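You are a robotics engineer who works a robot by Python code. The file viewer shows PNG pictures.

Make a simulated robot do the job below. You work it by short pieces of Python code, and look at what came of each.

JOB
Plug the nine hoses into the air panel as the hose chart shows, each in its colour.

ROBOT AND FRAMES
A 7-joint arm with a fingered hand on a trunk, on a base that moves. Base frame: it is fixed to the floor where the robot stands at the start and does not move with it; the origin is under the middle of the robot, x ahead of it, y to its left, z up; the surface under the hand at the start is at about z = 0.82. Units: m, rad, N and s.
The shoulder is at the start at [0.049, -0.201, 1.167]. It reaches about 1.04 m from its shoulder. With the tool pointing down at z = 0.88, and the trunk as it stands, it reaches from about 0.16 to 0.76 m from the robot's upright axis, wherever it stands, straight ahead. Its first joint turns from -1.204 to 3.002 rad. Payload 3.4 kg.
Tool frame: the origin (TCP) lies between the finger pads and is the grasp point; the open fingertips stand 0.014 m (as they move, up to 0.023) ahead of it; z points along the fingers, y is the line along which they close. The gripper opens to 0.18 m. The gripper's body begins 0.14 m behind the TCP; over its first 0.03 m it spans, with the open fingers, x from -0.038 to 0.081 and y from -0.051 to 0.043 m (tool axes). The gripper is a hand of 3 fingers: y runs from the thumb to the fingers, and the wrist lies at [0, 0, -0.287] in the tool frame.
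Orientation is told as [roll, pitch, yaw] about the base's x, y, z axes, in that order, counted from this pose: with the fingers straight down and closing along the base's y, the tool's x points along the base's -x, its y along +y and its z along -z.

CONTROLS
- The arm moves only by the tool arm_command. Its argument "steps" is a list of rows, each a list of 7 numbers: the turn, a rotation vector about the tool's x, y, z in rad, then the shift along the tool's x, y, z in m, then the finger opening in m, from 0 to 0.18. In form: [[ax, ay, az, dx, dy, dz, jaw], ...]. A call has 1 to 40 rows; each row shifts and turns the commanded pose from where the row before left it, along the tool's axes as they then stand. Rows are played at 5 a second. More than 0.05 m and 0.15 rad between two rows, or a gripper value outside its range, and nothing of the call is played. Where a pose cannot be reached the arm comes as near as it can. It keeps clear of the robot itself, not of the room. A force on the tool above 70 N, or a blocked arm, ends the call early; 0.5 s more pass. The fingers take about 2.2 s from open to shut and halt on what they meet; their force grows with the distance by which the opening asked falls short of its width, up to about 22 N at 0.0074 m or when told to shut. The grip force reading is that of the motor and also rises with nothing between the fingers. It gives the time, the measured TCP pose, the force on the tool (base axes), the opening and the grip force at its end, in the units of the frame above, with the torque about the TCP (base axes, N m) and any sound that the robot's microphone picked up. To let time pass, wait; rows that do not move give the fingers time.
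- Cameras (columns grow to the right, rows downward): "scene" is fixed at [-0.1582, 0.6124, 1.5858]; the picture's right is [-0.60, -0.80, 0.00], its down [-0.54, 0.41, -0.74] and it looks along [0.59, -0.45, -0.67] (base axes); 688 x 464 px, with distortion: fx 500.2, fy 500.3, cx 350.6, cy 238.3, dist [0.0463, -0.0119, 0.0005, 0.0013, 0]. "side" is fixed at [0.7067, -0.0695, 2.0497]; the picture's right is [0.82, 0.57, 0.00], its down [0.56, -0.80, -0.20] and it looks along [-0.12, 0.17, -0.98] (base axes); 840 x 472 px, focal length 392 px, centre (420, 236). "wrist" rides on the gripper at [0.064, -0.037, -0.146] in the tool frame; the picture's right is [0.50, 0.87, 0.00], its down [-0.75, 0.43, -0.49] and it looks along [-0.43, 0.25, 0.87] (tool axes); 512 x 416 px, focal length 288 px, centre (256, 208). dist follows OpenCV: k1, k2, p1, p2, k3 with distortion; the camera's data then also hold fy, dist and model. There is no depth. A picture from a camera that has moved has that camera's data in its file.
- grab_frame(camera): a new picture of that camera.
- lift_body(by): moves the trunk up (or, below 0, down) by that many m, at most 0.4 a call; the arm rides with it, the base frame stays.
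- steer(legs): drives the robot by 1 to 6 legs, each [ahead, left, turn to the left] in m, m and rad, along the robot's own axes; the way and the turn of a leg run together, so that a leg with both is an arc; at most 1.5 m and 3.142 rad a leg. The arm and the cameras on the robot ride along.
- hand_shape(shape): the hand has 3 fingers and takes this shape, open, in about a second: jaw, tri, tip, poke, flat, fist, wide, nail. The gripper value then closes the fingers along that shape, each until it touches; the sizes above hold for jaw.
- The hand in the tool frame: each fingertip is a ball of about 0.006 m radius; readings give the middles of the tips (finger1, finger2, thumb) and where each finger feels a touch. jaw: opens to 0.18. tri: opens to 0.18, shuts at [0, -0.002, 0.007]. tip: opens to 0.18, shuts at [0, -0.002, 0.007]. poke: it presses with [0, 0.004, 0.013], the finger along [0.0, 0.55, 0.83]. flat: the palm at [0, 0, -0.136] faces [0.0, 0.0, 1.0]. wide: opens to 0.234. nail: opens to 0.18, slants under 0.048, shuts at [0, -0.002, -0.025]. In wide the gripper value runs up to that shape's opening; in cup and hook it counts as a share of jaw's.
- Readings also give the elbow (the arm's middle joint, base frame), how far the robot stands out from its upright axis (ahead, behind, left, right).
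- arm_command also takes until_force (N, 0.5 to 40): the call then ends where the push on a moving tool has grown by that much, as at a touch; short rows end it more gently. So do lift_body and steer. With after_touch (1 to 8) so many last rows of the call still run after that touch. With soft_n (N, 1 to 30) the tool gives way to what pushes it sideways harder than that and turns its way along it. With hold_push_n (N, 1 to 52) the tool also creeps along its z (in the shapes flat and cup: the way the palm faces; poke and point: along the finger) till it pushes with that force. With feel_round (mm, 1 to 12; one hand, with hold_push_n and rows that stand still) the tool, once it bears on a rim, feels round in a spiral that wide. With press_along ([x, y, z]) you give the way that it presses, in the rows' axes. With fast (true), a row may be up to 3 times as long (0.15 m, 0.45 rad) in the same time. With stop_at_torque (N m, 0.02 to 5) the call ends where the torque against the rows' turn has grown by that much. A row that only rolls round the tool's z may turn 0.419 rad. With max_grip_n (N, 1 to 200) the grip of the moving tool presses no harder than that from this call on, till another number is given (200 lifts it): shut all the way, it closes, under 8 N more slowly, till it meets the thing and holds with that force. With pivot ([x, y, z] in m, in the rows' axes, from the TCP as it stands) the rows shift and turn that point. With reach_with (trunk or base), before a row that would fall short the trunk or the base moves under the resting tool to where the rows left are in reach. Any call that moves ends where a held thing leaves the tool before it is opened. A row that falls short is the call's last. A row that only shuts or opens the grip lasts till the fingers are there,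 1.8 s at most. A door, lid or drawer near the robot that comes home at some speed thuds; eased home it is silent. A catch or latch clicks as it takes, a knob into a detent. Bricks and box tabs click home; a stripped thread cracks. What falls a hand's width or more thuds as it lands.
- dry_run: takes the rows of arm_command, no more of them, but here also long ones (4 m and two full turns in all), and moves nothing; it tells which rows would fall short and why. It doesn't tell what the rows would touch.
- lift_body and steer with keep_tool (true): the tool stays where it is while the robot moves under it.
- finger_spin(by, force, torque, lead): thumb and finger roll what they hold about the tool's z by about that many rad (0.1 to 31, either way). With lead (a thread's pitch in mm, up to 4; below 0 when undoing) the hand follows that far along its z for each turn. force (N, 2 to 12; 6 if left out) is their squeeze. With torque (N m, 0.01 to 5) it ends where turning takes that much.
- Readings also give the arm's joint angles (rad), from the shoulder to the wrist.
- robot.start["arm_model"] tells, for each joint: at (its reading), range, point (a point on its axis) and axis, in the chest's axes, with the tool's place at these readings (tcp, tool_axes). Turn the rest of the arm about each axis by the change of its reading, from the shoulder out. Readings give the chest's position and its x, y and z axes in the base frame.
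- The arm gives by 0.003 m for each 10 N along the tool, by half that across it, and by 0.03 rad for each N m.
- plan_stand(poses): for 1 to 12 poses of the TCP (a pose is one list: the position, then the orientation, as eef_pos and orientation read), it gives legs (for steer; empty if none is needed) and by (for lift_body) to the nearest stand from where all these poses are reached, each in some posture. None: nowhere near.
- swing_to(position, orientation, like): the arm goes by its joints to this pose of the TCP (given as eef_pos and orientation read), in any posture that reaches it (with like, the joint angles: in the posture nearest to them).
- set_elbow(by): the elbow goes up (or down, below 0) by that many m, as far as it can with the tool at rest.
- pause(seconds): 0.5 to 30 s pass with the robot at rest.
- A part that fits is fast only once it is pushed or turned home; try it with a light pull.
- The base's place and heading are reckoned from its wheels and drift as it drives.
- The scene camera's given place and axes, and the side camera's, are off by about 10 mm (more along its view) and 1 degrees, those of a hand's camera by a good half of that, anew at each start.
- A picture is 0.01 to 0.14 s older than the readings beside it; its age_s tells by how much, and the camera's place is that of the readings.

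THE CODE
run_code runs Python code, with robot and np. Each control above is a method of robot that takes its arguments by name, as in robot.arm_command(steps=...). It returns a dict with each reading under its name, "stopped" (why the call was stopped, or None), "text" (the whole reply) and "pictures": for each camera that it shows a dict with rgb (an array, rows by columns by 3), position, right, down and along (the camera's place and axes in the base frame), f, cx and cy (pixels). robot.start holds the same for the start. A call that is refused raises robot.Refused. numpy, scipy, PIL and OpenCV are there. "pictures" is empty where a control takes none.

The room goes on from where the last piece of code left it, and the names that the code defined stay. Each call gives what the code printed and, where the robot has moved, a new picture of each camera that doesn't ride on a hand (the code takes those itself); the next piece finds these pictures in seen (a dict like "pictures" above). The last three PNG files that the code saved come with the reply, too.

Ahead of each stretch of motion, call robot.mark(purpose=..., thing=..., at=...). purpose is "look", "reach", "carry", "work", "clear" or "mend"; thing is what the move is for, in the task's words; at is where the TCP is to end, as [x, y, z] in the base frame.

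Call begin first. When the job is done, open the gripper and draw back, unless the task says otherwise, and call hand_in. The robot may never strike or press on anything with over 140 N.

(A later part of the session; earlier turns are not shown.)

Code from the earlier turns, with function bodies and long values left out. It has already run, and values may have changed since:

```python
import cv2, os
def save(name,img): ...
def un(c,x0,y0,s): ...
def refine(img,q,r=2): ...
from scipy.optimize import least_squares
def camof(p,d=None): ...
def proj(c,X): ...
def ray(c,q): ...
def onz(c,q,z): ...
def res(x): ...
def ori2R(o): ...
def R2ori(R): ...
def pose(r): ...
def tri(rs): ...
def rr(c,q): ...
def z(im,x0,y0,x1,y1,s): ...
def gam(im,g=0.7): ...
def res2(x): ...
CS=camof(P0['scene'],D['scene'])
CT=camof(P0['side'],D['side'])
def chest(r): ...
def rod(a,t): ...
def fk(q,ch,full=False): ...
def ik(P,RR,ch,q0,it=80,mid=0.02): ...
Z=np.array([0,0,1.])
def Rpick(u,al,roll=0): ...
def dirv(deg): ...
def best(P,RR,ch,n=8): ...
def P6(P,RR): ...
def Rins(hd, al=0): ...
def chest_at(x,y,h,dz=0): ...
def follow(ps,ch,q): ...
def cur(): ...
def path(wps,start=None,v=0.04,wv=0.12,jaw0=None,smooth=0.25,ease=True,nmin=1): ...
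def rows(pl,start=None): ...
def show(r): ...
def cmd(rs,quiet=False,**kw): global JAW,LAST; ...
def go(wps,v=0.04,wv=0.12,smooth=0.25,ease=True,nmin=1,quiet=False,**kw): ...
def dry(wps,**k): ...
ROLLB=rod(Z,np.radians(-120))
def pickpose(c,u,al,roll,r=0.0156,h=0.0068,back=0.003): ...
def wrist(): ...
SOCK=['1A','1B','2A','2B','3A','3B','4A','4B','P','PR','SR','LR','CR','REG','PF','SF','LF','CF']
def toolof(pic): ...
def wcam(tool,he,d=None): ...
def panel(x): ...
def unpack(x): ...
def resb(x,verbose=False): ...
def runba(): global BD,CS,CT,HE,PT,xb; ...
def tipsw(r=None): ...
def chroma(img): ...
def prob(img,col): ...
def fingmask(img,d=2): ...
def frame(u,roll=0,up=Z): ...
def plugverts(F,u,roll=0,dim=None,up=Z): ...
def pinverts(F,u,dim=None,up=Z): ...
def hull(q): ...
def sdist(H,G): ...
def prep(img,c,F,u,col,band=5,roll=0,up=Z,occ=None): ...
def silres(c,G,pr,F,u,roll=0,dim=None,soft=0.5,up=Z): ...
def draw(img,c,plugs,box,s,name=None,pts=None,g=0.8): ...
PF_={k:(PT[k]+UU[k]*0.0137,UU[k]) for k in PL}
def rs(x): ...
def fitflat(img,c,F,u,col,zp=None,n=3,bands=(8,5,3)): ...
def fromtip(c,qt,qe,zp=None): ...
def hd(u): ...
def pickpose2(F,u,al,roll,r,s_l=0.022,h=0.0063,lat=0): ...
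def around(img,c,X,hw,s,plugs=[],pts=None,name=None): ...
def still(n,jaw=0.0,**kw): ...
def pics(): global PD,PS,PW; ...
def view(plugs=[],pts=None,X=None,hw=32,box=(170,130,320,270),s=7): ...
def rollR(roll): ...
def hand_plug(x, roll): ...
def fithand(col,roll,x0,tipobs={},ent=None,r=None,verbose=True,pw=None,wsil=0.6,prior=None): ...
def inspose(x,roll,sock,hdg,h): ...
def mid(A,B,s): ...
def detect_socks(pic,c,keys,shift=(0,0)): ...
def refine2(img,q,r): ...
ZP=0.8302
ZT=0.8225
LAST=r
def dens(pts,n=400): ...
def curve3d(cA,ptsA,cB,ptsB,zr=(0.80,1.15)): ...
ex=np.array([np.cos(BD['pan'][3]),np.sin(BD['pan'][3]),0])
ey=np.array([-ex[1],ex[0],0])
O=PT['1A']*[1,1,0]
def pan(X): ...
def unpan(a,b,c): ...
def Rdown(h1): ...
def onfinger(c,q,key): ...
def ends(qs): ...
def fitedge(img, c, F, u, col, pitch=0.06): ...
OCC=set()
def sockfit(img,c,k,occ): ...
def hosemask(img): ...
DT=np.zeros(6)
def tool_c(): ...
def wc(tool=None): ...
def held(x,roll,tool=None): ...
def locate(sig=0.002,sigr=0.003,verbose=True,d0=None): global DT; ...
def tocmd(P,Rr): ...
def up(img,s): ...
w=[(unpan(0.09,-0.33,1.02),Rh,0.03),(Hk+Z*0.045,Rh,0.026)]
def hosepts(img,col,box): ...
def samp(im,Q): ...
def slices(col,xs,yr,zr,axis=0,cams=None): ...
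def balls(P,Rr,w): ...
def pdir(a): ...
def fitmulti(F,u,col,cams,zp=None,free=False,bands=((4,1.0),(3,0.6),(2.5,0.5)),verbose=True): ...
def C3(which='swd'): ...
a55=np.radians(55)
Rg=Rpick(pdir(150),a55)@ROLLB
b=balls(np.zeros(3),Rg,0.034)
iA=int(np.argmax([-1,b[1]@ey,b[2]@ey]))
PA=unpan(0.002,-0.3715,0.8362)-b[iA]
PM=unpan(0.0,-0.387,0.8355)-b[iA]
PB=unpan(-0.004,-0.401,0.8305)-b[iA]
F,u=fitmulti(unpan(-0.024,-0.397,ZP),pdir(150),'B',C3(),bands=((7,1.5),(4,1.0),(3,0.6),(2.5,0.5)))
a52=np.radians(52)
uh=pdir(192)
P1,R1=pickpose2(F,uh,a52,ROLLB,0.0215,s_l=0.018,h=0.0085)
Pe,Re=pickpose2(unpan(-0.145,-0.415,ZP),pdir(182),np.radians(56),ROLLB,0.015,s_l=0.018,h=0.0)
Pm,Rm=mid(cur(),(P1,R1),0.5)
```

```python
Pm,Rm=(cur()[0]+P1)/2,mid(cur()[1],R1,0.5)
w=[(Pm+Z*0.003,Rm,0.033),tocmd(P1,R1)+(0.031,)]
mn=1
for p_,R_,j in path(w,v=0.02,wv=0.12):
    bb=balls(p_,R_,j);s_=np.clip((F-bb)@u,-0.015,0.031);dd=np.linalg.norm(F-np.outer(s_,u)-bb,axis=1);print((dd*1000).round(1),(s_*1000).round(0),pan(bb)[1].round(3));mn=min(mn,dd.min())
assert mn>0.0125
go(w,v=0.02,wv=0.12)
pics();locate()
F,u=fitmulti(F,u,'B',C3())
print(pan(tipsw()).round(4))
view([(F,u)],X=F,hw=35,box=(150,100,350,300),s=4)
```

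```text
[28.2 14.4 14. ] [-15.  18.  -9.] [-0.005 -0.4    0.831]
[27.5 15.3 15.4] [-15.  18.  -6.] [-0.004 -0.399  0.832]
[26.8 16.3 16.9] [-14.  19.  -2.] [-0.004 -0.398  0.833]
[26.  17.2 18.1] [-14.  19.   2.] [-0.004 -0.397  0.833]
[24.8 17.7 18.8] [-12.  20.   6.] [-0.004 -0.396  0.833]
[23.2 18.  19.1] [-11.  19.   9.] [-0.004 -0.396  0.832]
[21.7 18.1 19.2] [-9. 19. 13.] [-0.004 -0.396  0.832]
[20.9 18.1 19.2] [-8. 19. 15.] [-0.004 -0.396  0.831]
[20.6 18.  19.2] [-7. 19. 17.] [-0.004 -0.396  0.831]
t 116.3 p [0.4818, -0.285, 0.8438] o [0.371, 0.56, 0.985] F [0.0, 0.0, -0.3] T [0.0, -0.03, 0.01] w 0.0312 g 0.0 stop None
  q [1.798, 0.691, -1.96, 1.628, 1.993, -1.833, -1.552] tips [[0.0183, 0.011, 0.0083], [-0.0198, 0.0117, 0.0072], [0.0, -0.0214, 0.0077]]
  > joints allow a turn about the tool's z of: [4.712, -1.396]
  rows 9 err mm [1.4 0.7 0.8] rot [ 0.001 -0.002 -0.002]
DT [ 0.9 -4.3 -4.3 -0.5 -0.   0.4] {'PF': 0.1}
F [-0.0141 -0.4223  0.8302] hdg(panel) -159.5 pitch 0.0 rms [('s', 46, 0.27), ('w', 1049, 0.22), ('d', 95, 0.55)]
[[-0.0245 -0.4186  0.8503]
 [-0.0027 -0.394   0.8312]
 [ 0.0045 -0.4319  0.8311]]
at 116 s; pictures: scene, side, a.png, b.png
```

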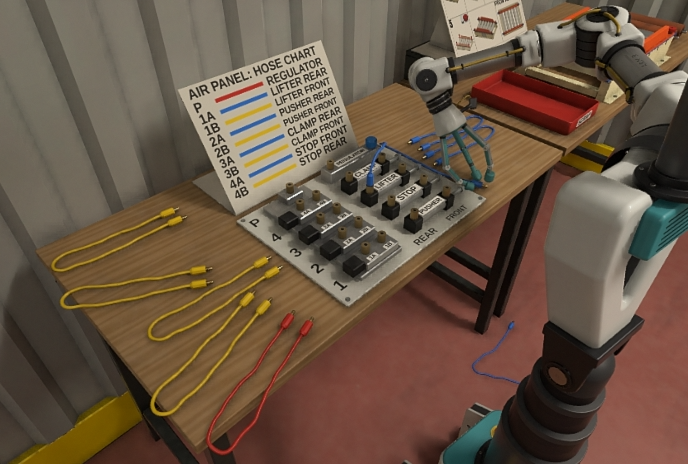

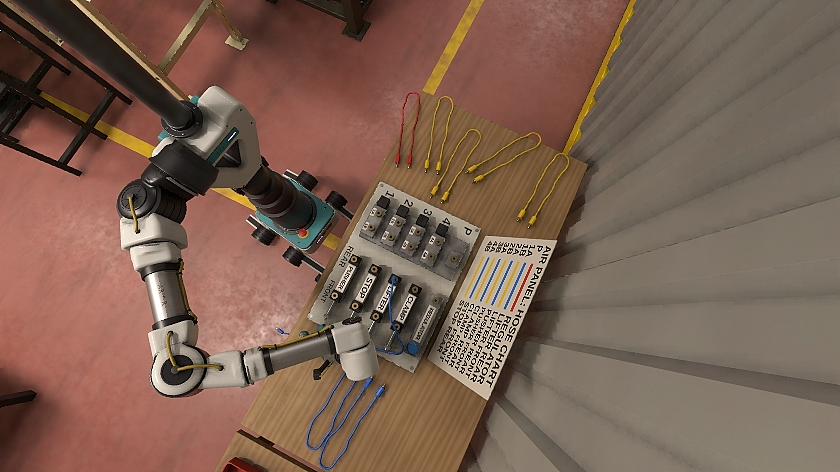

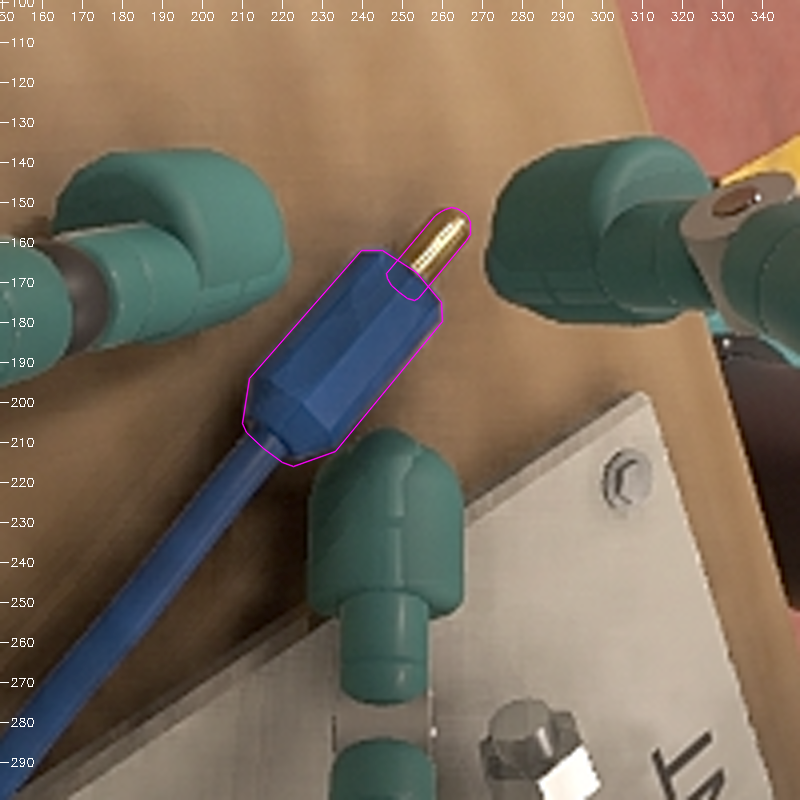

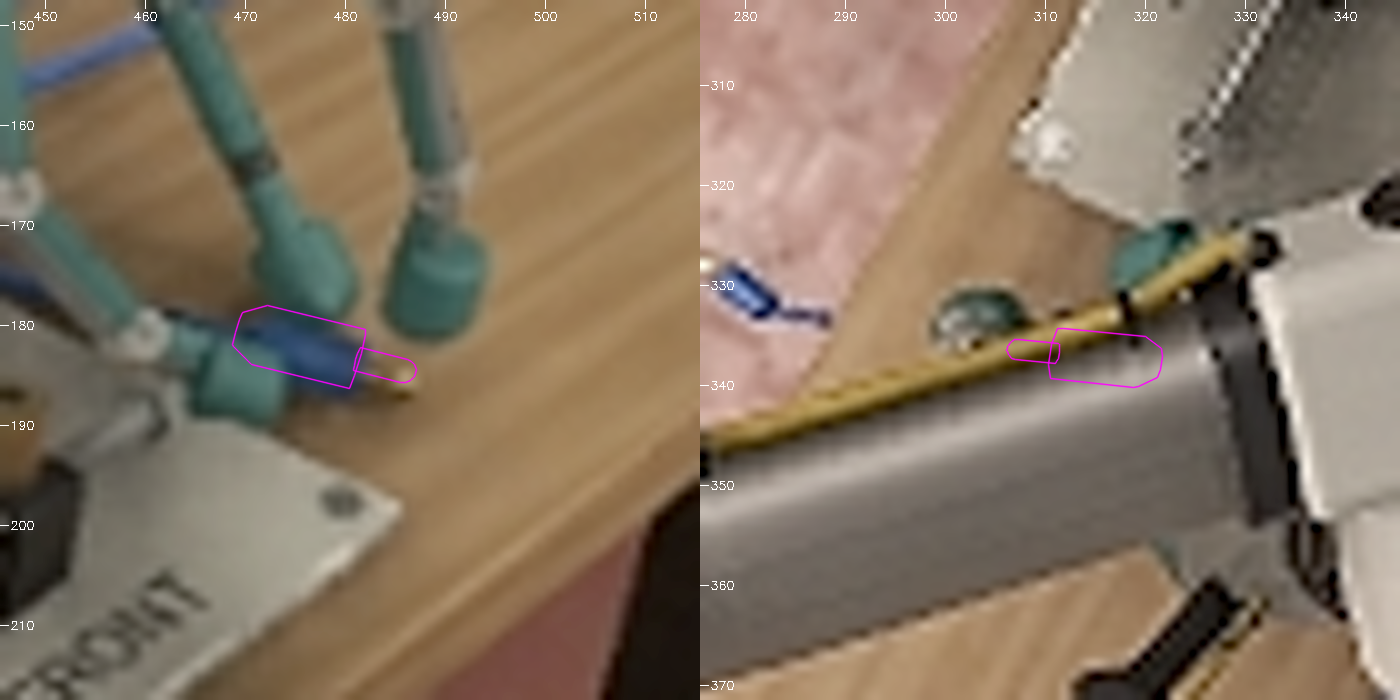

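```python
DT=np.zeros(6)
F,u=fitmulti(*PF_['B2a'],'B',C3('w'))
print('old',pan(PF_['B2a'][0]).round(4))
uh=pdir(194)
P2,R2=pickpose2(F,u,a52,ROLLB,0.0165,s_l=0.019,h=0.0038)
R2=Rpick(uh,a52)@ROLLB
print((P2-cur()[0]).round(4))
go([(P2,R2,0.021)],v=0.005,nmin=3,ease=False)
still(2,0.012,max_grip_n=5)
print(pan(tipsw()).round(4))
```

```text
F [-0.0167 -0.4168  0.8302] hdg(panel) -159.2 pitch 0.0 rms [('w', 1027, 0.13)]
old [-0.0178 -0.4185  0.8302]
[ 0.0015  0.0039 -0.0069]
t 117.5 p [0.4824, -0.281, 0.8374] o [0.372, 0.56, 1.022] F [0.4, -0.8, 4.0] T [-0.07, -0.03, -0.01] w 0.0218 g 5.1 stop None
  q [1.785, 0.674, -1.962, 1.628, 1.976, -1.829, -1.571] tips [[0.0104, 0.0053, 0.0061], [-0.0112, 0.0071, 0.0055], [-0.0007, -0.0156, 0.0058]]
  > touch: [[0.0089, 0.0057, 0.0114], [-0.0096, 0.0016, 0.0056], [-0.0027, -0.0128, 0.0095]]
  > joints allow a turn about the tool's z of: [4.712, -1.396]
  rows 3 err mm [-0.9  0.1  0.5] rot [ 0.002 -0.002 -0.001]
t 118.2 p [0.4826, -0.2809, 0.8372] o [0.372, 0.56, 1.022] F [0.0, -0.7, 3.3] T [-0.03, -0.01, 0.02] w 0.0203 g 4.8 stop None
  q [1.784, 0.672, -1.962, 1.627, 1.976, -1.829, -1.571] tips [[0.0104, 0.0053, 0.0061], [-0.0112, 0.0071, 0.0055], [0.0001, -0.0142, 0.0063]]
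  > mean force: [0.79, -0.63, 3.35]
  > touch: [[0.0079, 0.0064, 0.0113], [-0.0095, 0.0028, 0.0061], [-0.0028, -0.0117, 0.0096]]
  > joints allow a turn about the tool's z of: [4.712, -1.396]
[[-0.014  -0.4143  0.8395]
 [-0.003  -0.3988  0.8291]
 [ 0.003  -0.4221  0.8279]]
at 118 s; pictures: scene, side
```

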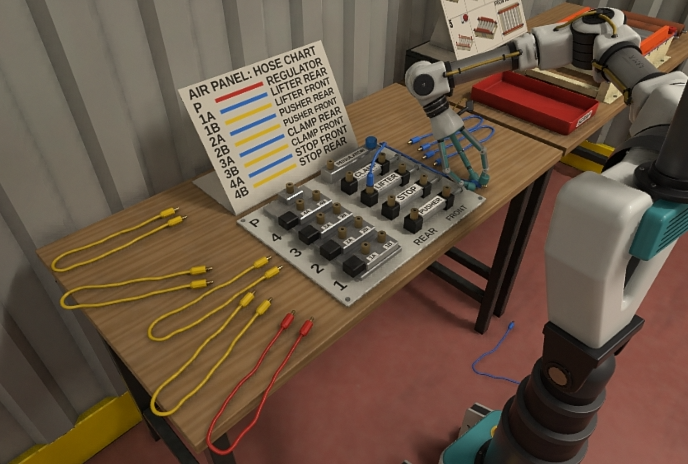

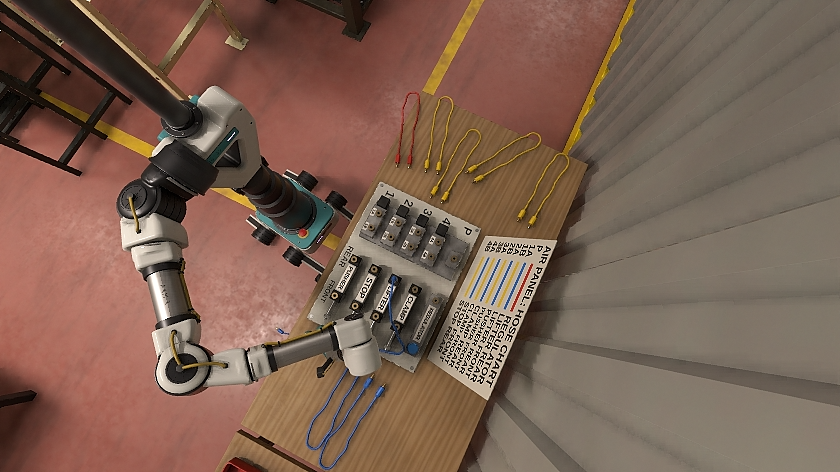

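```python
a0,A0=cur()
Re=Rpick(pdir(186),np.radians(54))@ROLLB
Pe=unpan(-0.135,-0.43,a0[2]+0.004)
robot.mark(purpose='carry',thing='free plug of the blue hose (out over the table edge, to seat the grip)',at=[float(x) for x in Pe])
go([(a0+Z*0.014-ex*0.012,A0,0.012),(Pe+Z*0.008+ex*0.03,Re,0.012),(Pe,Re,0.012)],v=0.022)
pics()
print(pan(tipsw()).round(4))
xh=fithand('B',ROLLB,np.array([0,-0.008,0.015,np.radians(48),0,0]))
view([held(xh,ROLLB)],hw=45,box=(130,100,350,300),s=4)
```

```text
t 120.6 p [0.3542, -0.3206, 0.841] o [0.353, 0.535, 0.877] F [0.2, -0.3, -0.1] T [0.0, -0.01, 0.03] w 0.0185 g 5.9 stop None
  q [1.876, 1.031, -2.011, 2.1, 1.974, -1.749, -1.319] tips [[0.0099, 0.0049, 0.0067], [-0.0112, 0.0071, 0.0055], [0.0006, -0.0149, 0.006]]
  > touch: [[0.0093, 0.0059, 0.0121], [-0.0089, 0.0018, 0.0059], [-0.0021, -0.0098, 0.0073]]
  > joints allow a turn about the tool's z of: [4.363, -1.745]
  rows 9 err mm [ 0.7 -0.9 -0.2] rot [0.002 0.004 0.004]
[[-0.1471 -0.4331  0.8421]
 [-0.134  -0.4191  0.833 ]
 [-0.131  -0.4439  0.832 ]]
x mm [-1.1 -6.3 16.3] al,yaw,spin [45.2 -4.4 -6.1] tip [ -2.3 -16.9  26.9] sil 0.14 420 tipres [] [] d [10.1 11.6 13.5] stations [ 3.4 17.4 15.7]
at 121 s; pictures: scene, side, a.png, b.png
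```

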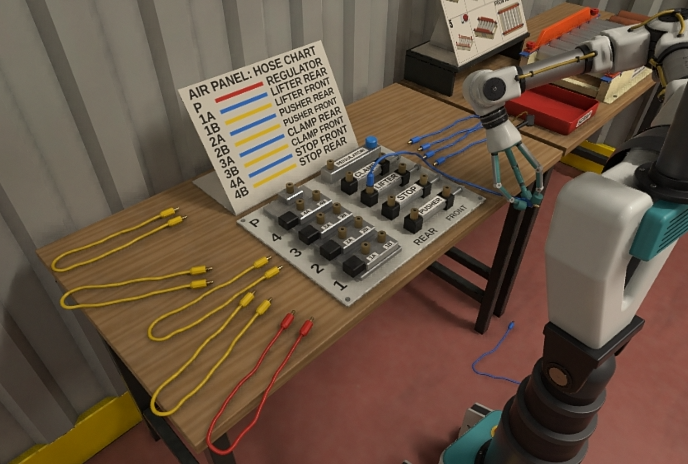

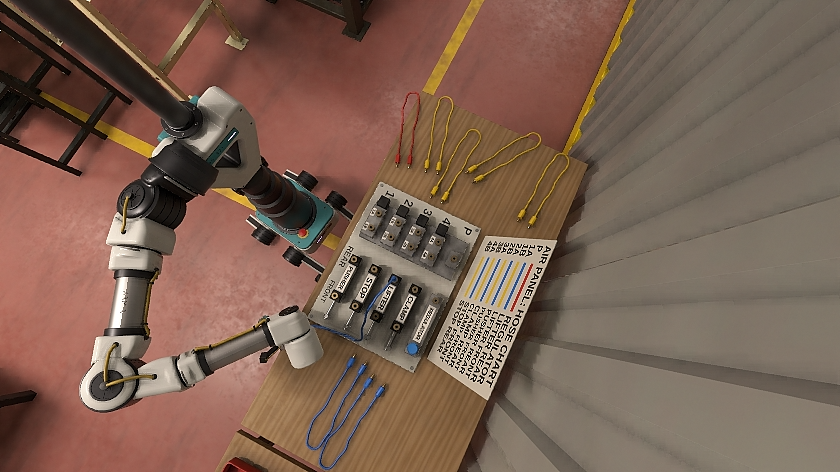

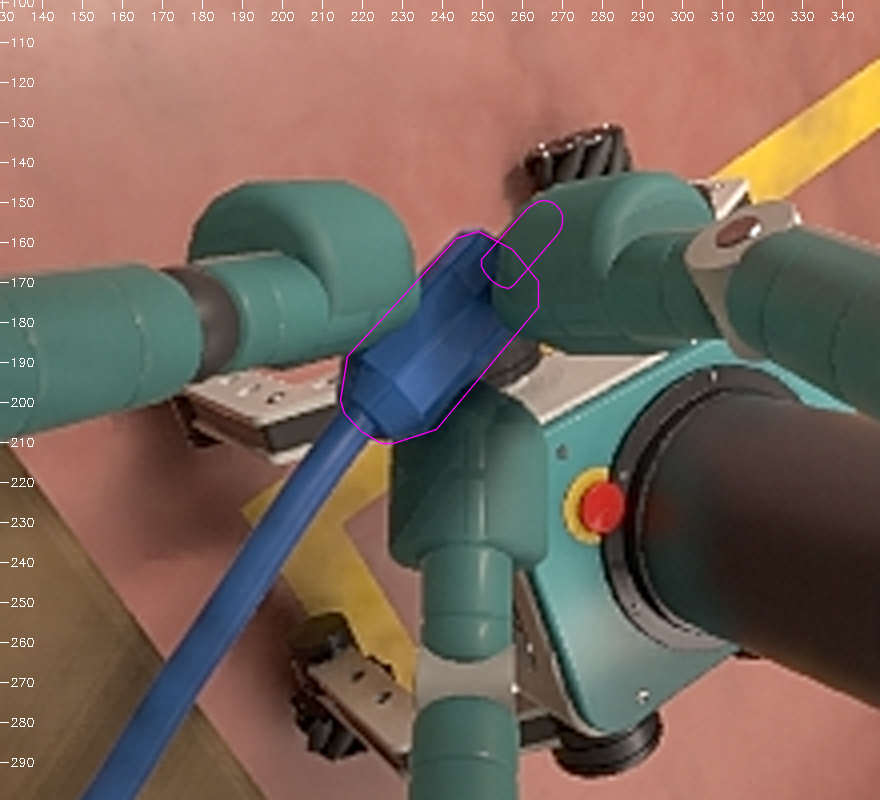

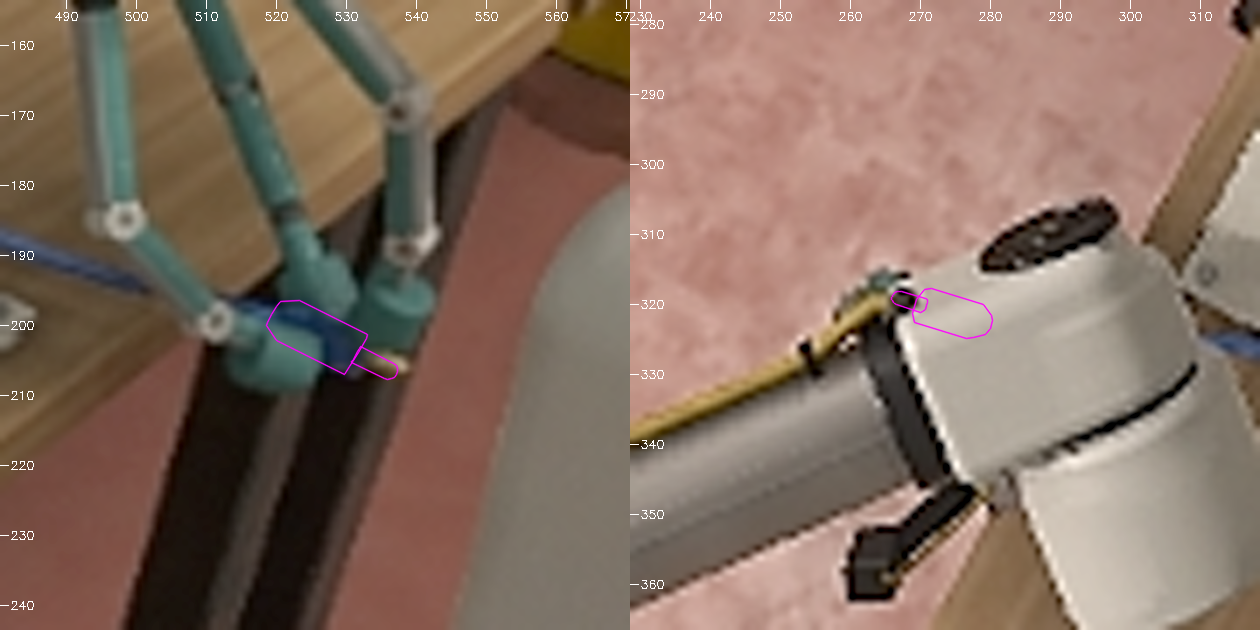

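```python
def poseM(M,hdg,el,r,roll=None):
    """tool pose with the middle of the two low fingertips at M"""
    Rg=Rpick(pdir(hdg),np.radians(el));return M-Rg[:,1]*r/2-Rg[:,2]*0.007,Rg@(ROLLB if roll is None else roll)
Pq,Rq=poseM(unpan(-0.143,-0.432,0.799),186,68,0.014)
go([(Pq,Rq,0.012)],v=0.015,wv=0.1)
print(pan(tipsw()).round(4))
Pq2,Rq2=poseM(unpan(-0.138,-0.4315,0.794),186,68,0.02)
go([(Pq2,Rq2,0.028)],v=0.01,nmin=2,ease=False)
pics()
F,u=fitmulti(held(xh,ROLLB)[0],Rq2[:,2]*0.5+held(xh,ROLLB)[1]*0.5,'B',C3('sw'),free=True,bands=((10,2),(7,1.5),(4,1.0),(3,0.6),(2.5,0.5)))
view([(F,u)],hw=45,box=(100,80,360,340),s=3)
```

```text
t 122.3 p [0.3408, -0.3238, 0.8081] o [0.195, 0.33, 0.808] F [0.0, 0.6, -1.5] T [0.03, -0.03, -0.02] w 0.0198 g 4.4 stop None
  q [1.857, 1.225, -2.025, 2.335, 1.705, -1.588, -1.264] tips [[0.0098, 0.0048, 0.0071], [-0.0121, 0.0053, 0.0058], [-0.0003, -0.014, 0.0064]]
  > touch: [[0.0079, 0.0064, 0.0115], [-0.0098, 0.0021, 0.0058], [-0.0011, -0.0101, 0.0058]]
  > joints allow a turn about the tool's z of: [4.189, -1.745]
  rows 5 err mm [-1.3  0.  -0. ] rot [-0.003 -0.003  0.001]
[[-0.1607 -0.4343  0.8056]
 [-0.1442 -0.4211  0.7998]
 [-0.1426 -0.4437  0.7995]]
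t 123.2 p [0.3447, -0.3235, 0.8033] o [0.195, 0.332, 0.808] F [-0.3, 0.1, -1.0] T [-0.01, 0.05, 0.0] w 0.0275 g 0.1 stop None
  q [1.847, 1.215, -2.026, 2.321, 1.698, -1.581, -1.267] tips [[0.0143, 0.0084, 0.0059], [-0.0151, 0.0083, 0.0064], [-0.0004, -0.0189, 0.0059]]
  > joints allow a turn about the tool's z of: [4.189, -1.571]
  rows 2 err mm [ 0.4 -0.2 -0.9] rot [-0.004 -0.002  0.001]
F [-0.1368 -0.4218  0.7626] hdg(panel) -159.5 pitch -54.9 rms [('s', 49, 0.2), ('w', 730, 0.16)]
at 124 s; pictures: scene, side, a.png, b.png
```

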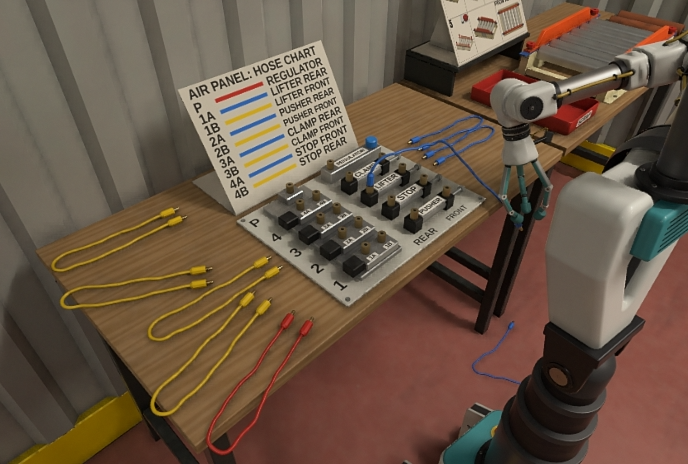

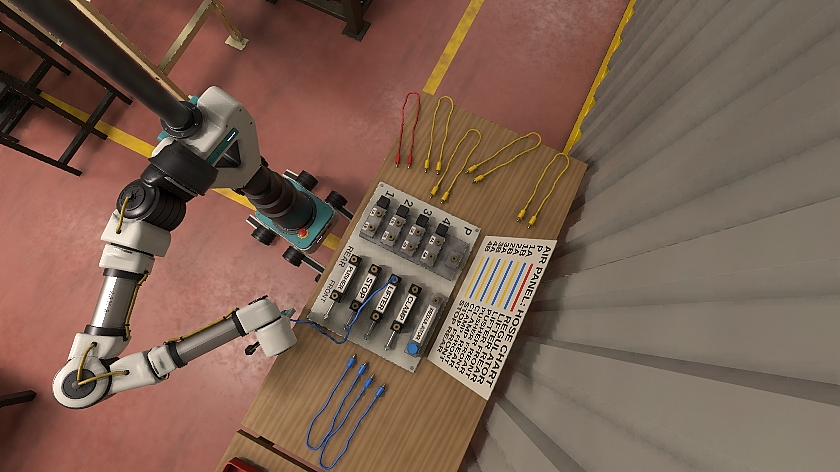

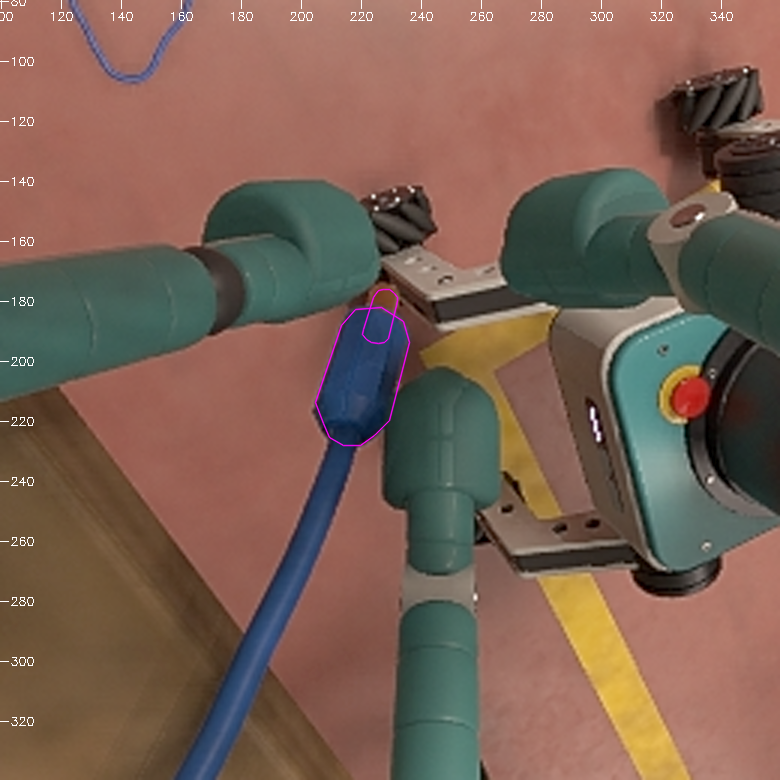

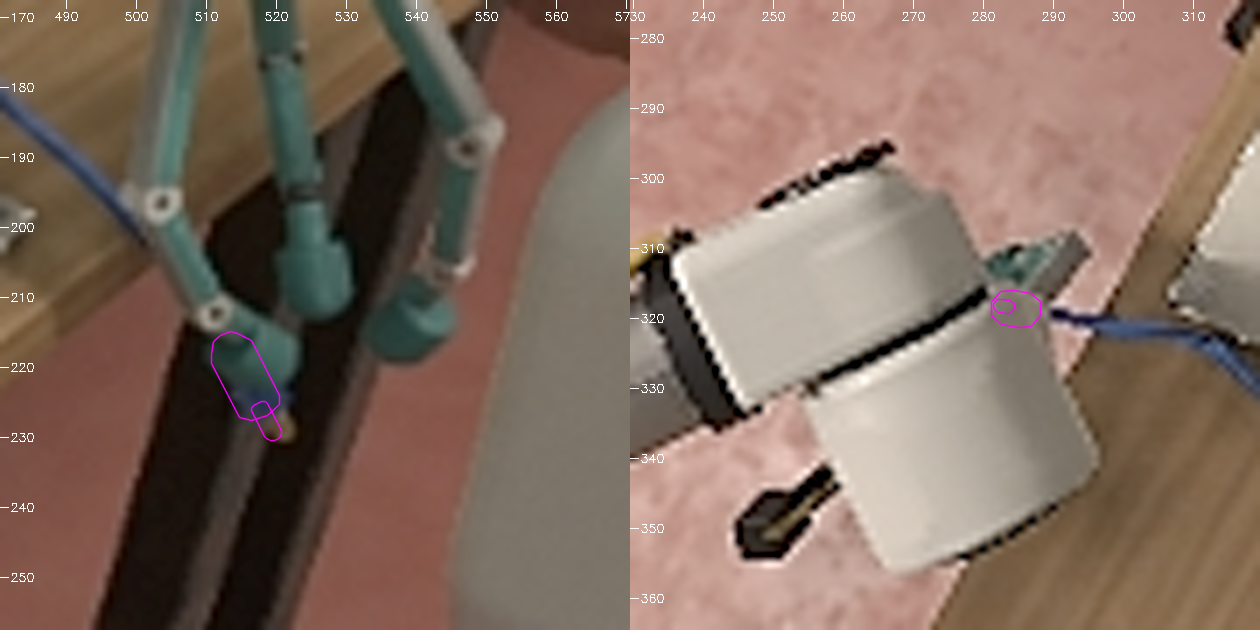

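```python
a,A=cur()
def onplane(c,q,p0,n):
    d=ray(c,q);return c['t']+d*((p0-c['t'])@n)/(d@n)
def radial(c,q,ang,off=0):
    e=A@np.array([np.cos(np.radians(ang)),np.sin(np.radians(ang)),0]);n=np.cross(A[:,2],e);n=n*np.sign((c['t']-a)@n)
    X=onplane(c,q,a+n*off,n);return np.round([(X-a)@e,(X-a)@A[:,2]],4)
print('f1 knuckle',radial(CS,(547.5,188.5),30,0.009),'f1 small',radial(CS,(545.5,206),30,0.007))
print('f2 knuckle',radial(CS,(503.5,196.5),150,0.009),'f2 small',radial(CS,(511,212.5),150,0.007))
print('wrist f1 small',radial(wc(),(329,151.5),30,0.007))
save('c.png',np.hstack([draw(PS['rgb'],CS,[],(480,130,570,245),6),cv2.resize(PW['rgb'],None,fx=690/416,fy=690/416)]))
T_,e_=ends([(CS,(521.3,229.8)),(wc(),(227.2,176))]);print('tip',pan(T_).round(4),e_,'model',pan(F+u*0.015).round(4))
print('edge',[pan(onz(wc(),q,ZT)).round(4) for q in [(120,210),(215,335)]], [pan(onz(CT,q,ZT)).round(4) for q in [(296,318),(275,354),(315,282)]])
```

```text
f1 knuckle [ 0.0631 -0.0749] f1 small [ 0.0525 -0.0267]
f2 knuckle [ 0.0596 -0.0738] f2 small [ 0.0457 -0.0231]
wrist f1 small [ 0.0458 -0.0265]
tip [-0.1456 -0.4271  0.7514] [np.float64(0.001404371220051682), np.float64(0.001404371220051711)] model [-0.1449 -0.4248  0.7503]
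edge [array([-0.089 , -0.4582,  0.8225]), array([-0.0895, -0.3734,  0.8225])] [array([-0.0849, -0.3951,  0.8225]), array([-0.0888, -0.5149,  0.8225]), array([-0.0865, -0.2736,  0.8225])]
at 124 s; pictures: c.png
```

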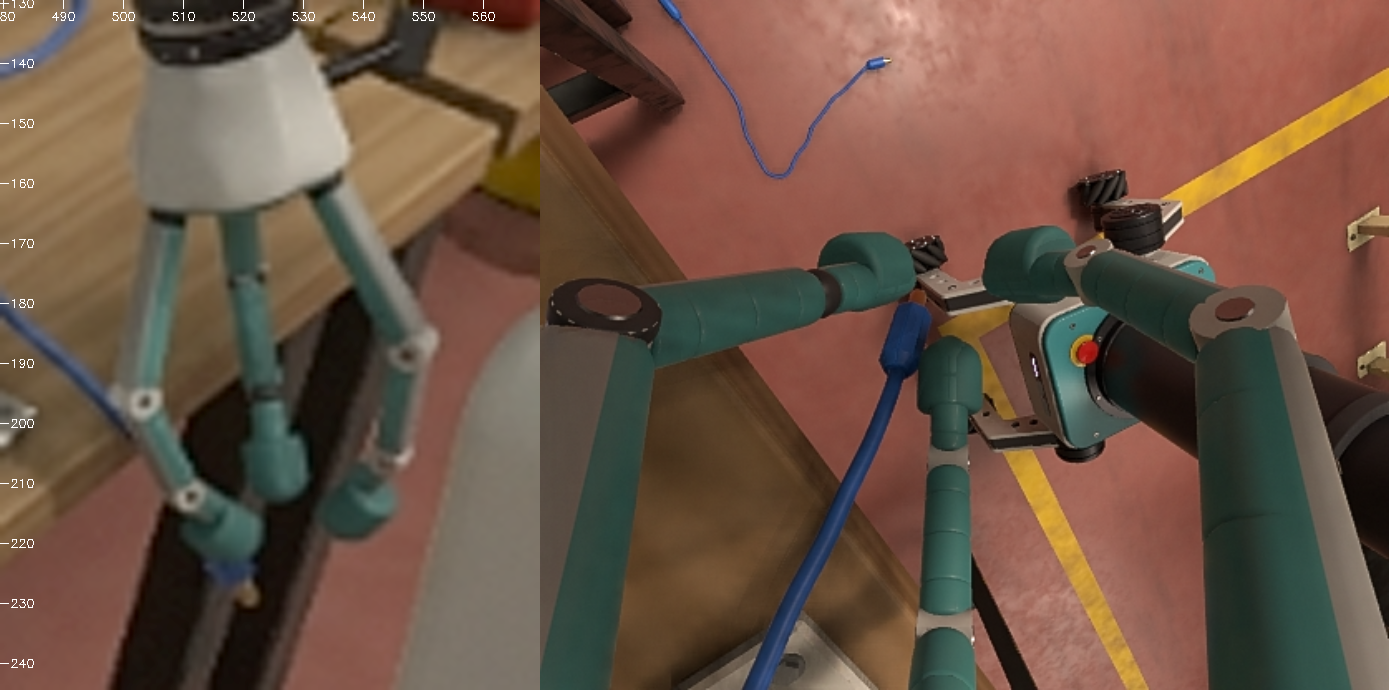

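```python
XE=-0.087
def fingerpts(P,Rr,w):
    r=w/2+0.006;out=[]
    J=np.array([[r,0.007,0.006],[r+0.026,-0.025,0.007],[0.061+(r-0.02)*0.6,-0.074,0.009],[0.035,-0.15,0.011]])
    S_=np.vstack([J[i]+(J[i+1]-J[i])*t for i in range(3) for t in np.linspace(0,1,9)[:-1]])
    for an in np.radians([30,150,270]):
        out.append(np.c_[P+np.stack([S_[:,0]*np.cos(an),S_[:,0]*np.sin(an),S_[:,1]],1)@Rr.T,S_[:,2]])
    body=np.array([[0,0,-0.165,0.048],[0,0,-0.21,0.04],[0,0,-0.287,0.065],[0.066,-0.038,-0.152,0.018]])
    out.append(np.c_[P+body[:,:3]@Rr.T,body[:,3]])
    return np.vstack(out)
def sbox(Q,lo,hi):
    d=np.maximum(np.array(lo)-Q,Q-np.array(hi));return np.linalg.norm(np.maximum(d,0),axis=1)+np.minimum(d.max(1),0)
def scyl(Q,c,r,z1):
    d=np.stack([np.hypot(Q[:,0]-c[0],Q[:,1]-c[1])-r,Q[:,2]-z1],1);return np.linalg.norm(np.maximum(d,0),axis=1)+np.minimum(d.max(1),0)
def scap(Q,a_,b_,r):
    a_=np.array(a_);b_=np.array(b_);t=np.clip((Q-a_)@(b_-a_)/((b_-a_)@(b_-a_)),0,1);return np.linalg.norm(Q-a_-t[:,None]*(b_-a_),axis=1)-r
EXTRA={}
def obst(Q):
    o={'table':sbox(Q,(XE,-0.77,0.78),(0.53,0.47,ZT)),'plate':sbox(Q,(-0.056,-0.3795,0.8),(0.3055,0.11,0.829))}
    for i in range(4):
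        x=0.0681*i
        o['cyl%d'%i]=sbox(Q,(x-0.015,-0.296,0.8),(x+0.015,-0.145,0.869));o['rod%d'%i]=scap(Q,(x,-0.29,0.846),(x,-0.349,0.846),0.007)
        o['valve%d'%i]=sbox(Q,(x-0.017,-0.078,0.8),(x+0.017,0.062,0.869))
    o['manifold']=sbox(Q,(-0.028,-0.085,0.8),(0.297,0.03,0.845));o['pblock']=sbox(Q,(0.255,-0.047,0.8),(0.29,-0.003,0.869))
    o['reg']=sbox(Q,(0.255,-0.33,0.8),(0.29,-0.142,0.869));o['knob']=scyl(Q,(0.2723,-0.31),0.018,0.895)
    for k in SOCK: o[k]=scyl(Q,pan(PT[k]),0.009,0.917 if k in OCC else 0.8845)
    for k,(a_,b_,r) in EXTRA.items(): o[k]=scap(Q,pan(a_),pan(b_),r)
    return o
def clear(P,Rr,w,n=2,skip=()):
    fp=fingerpts(P,Rr,w);o=obst(pan(fp[:,:3]));res=[]
    for k,v in o.items():
        if k in skip: continue
        d=v-fp[:,3];i=d.argmin();res.append((round(float(d[i]*1000),1),k,'f1 f2 th body'.split()[min(i//24,3)],int(i%24)))
    return sorted(res)[:n]
def plugclear(P,Rr,w,F,u):
    fp=fingerpts(P,Rr,w)[:72];Q=fp[:,:3]
    d=np.minimum(np.minimum(scap(Q,F-u*0.003,F-u*0.023,0.0075),scap(Q,F,F+u*0.013,0.003)),scap(Q,F-u*0.03,F-u*0.06,0.003))-fp[:,3]
    return (d.reshape(3,24).min(1)*1000).round(1)
def grip_pose(F,u,Rg,r,s_l=0.019,off=0.0):
    """Rg: frame with y toward the low side; the plug's axis through the middle of the three tips (off: shift of the tips toward the low side)"""
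    n=Rg[:,1]-u*(Rg[:,1]@u);n/=np.linalg.norm(n)
    C_=F-u*(s_l-0.5*r*abs(Rg[:,1]@u))+n*off
    return C_-Rg[:,2]*0.007
F=F+np.array([-0.0003,-0.001,0.0004])
for el_,hh in ((74,186),(80,186),(85,186),(80,192)):
    Rg=Rpick(pdir(hh),np.radians(el_));Pg=grip_pose(F,u,Rg,0.0135,s_l=0.02)
    print(el_,hh,'alpha',np.degrees(np.arccos(Rg[:,2]@u)).round(0),pan(Pg).round(4),clear(Pg,Rg@ROLLB,0.027),plugclear(Pg,Rg@ROLLB,0.027,F,u),follow([cur(),(Pg,Rg@ROLLB)],chest(LAST),LAST['joint angles']))
Rg=Rpick(pdir(186),np.radians(80));Pg=grip_pose(F,u,Rg,0.0135,s_l=0.02);Rt=Rg@ROLLB
w=[(Pg-ex*0.016+Z*0.012,mid(cur()[1],Rt,0.6),0.029),(Pg,Rt,0.027)]
for p_,R_,j in path(w,v=0.008): print(plugclear(p_,R_,j,F,u),clear(p_,R_,j,1))
```

```text
74 186 alpha 20.0 [-0.1256 -0.4189  0.7844] [(-10.1, 'table', 'th', 11), (22.1, 'plate', 'f2', 15)] [5.  5.2 6. ] [(array([ 1.77,  1.21, -2.  ,  2.34,  1.58, -1.49, -1.24]), np.float64(0.0), np.float64(0.18), array([ 0.21, -0.56,  1.17]))]
80 186 alpha 26.0 [-0.1267 -0.4192  0.784 ] [(-5.2, 'table', 'th', 11), (30.3, 'plate', 'f2', 14)] [4.3 4.9 5.9] [(array([ 1.74,  1.3 , -1.98,  2.42,  1.47, -1.45, -1.22]), np.float64(0.0), np.float64(0.09), array([ 0.18, -0.57,  1.16]))]
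85 186 alpha 30.0 [-0.1276 -0.4193  0.7837] [(-0.6, 'table', 'th', 11), (36.8, 'plate', 'f2', 14)] [3.6 4.7 5.9] [(array([ 1.71,  1.37, -1.97,  2.49,  1.36, -1.41, -1.21]), np.float64(0.0), np.float64(0.02), array([ 0.15, -0.58,  1.16]))]
80 192 alpha 25.0 [-0.1268 -0.419   0.784 ] [(-8.0, 'table', 'th', 11), (35.9, 'plate', 'f2', 14)] [4.2 5.2 5.8] [(array([ 1.74,  1.29, -1.98,  2.43,  1.45, -1.46, -1.3 ]), np.float64(0.0), np.float64(0.08), array([ 0.18, -0.57,  1.16]))]
[33.1  4.8 18.1] [(9.4, 'table', 'th', 11)]
[29.8  5.2 12.8] [(9.4, 'table', 'th', 11)]
[25.4  6.3  7. ] [(8.3, 'table', 'th', 11)]
[18.6  4.6  3.8] [(4.3, 'table', 'th', 11)]
[11.1  3.7  3.8] [(-0.9, 'table', 'th', 11)]
[6.6 4.3 5. ] [(-3.9, 'table', 'th', 11)]
[4.3 4.9 5.9] [(-5.2, 'table', 'th', 11)]
at 124 s; pictures: none, as the robot has not moved
```

```python
for el_,hh,off in ((86,182,-0.0015),(88,182,-0.0015),(90,182,-0.0015)):
    Rg=Rpick(pdir(hh),np.radians(el_));Pg=grip_pose(F,u,Rg,0.0135,s_l=0.02,off=off)
    bb=balls(Pg,Rg@ROLLB,0.016);n=Rg[:,1]-u*(Rg[:,1]@u);n/=np.linalg.norm(n)
    print(el_,hh,'alpha',np.degrees(np.arccos(Rg[:,2]@u)).round(0),pan(Pg).round(4),clear(Pg,Rg@ROLLB,0.026),plugclear(Pg,Rg@ROLLB,0.026,F,u),'s',((F-bb)@u*1000).round(1),'d',((bb-F)@n*1000).round(1))
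    dry([(Pg,Rg@ROLLB,0.026)])
```

```text
86 182 alpha 31.0 [-0.129  -0.4193  0.7845] [(4.9, 'table', 'th', 11), (36.2, 'plate', 'f2', 13)] [4.6 3.4 4.7] s [ 9.9 22.3 17.9] d [-13.7   3.4   5.8]
5 every row is in reach
fingertips at the last pose, as now bent (base frame): [[0.338, -0.312, 0.779], [0.364, -0.29, 0.777], [0.371, -0.324, 0.777]]
88 182 alpha 33.0 [-0.1293 -0.4193  0.7843] [(6.8, 'table', 'th', 11), (38.5, 'plate', 'f2', 13)] [4.3 3.3 4.7] s [ 9.3 22.3 17.9] d [-13.5   3.2   5.8]
5 every row is in reach
fingertips at the last pose, as now bent (base frame): [[0.338, -0.312, 0.778], [0.364, -0.29, 0.777], [0.371, -0.324, 0.777]]
90 182 alpha 35.0 [-0.1297 -0.4193  0.7842] [(8.8, 'table', 'th', 11), (40.9, 'plate', 'f2', 13)] [3.9 3.2 4.6] s [ 8.7 22.4 17.9] d [-13.2   2.9   5.8]
6 would fall short: row 5 (row 5: joint 4 at its end (1 is at the shoulder); short by 0.003 m and 0.052 rad; another posture of the arm reaches the last pose; with reach_with the robot looks for a place from which the rows are in reach)
fingertips at the last pose, as now bent (base frame): [[0.338, -0.312, 0.777], [0.364, -0.29, 0.777], [0.37, -0.324, 0.777]]
at 124 s; pictures: scene, side
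```

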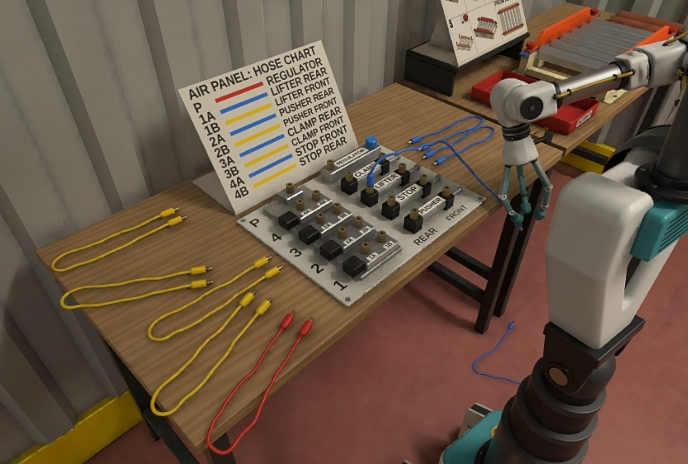

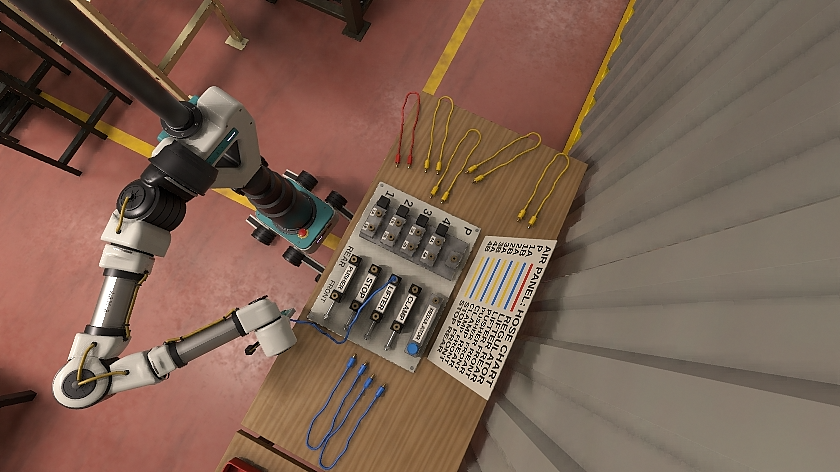

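```python
Rg=Rpick(pdir(182),np.radians(85));Pg=grip_pose(F,u,Rg,0.0135,s_l=0.019,off=-0.0007);Rt=Rg@ROLLB
robot.mark(purpose='reach',thing='hanging plug of the blue hose',at=[float(x) for x in Pg])
w=[(Pg-ex*0.014+Z*0.01,mid(cur()[1],Rt,0.8),0.028),(Pg,Rt,0.026)]
go(w,v=0.009)
pics()
F,u=fitmulti(F,u,'B',C3('sw'),free=True,bands=((6,1.5),(4,1.0),(3,0.6),(2.5,0.5)))
a,A=cur();bb=balls(a,A,0.016);n=Rg[:,1]-u*(Rg[:,1]@u);n/=np.linalg.norm(n)
print('s',((F-bb)@u*1000).round(1),'d',((bb-F)@n*1000).round(1),'lat',((bb-F)@np.cross(n,u)*1000).round(1))
view([(F,u)],hw=35,box=(150,100,350,300),s=4)
```

```text
t 125.6 p [0.3577, -0.3083, 0.7852] o [0.048, 0.076, 0.701] F [-0.1, 0.0, 0.0] T [0.0, -0.01, -0.02] w 0.0254 g 0.0 stop None
  q [1.787, 1.374, -2.042, 2.498, 1.372, -1.396, -1.134] tips [[0.0167, 0.0084, 0.0068], [-0.0168, 0.0087, 0.0074], [-0.0003, -0.0184, 0.0065]]
  > joints allow a turn about the tool's z of: [4.014, -1.745]
  rows 6 err mm [-0.5  0.1  1.9] rot [ 0.003  0.003 -0.006]
F [-0.1404 -0.4205  0.7645] hdg(panel) -157.0 pitch -47.6 rms [('s', 61, 0.26), ('w', 839, 0.17)]
s [ 9.2 23.9 17.9] d [-11.8   3.7   7.6] lat [ -3.5   8.  -15.1]
at 126 s; pictures: scene, side, a.png, b.png
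```

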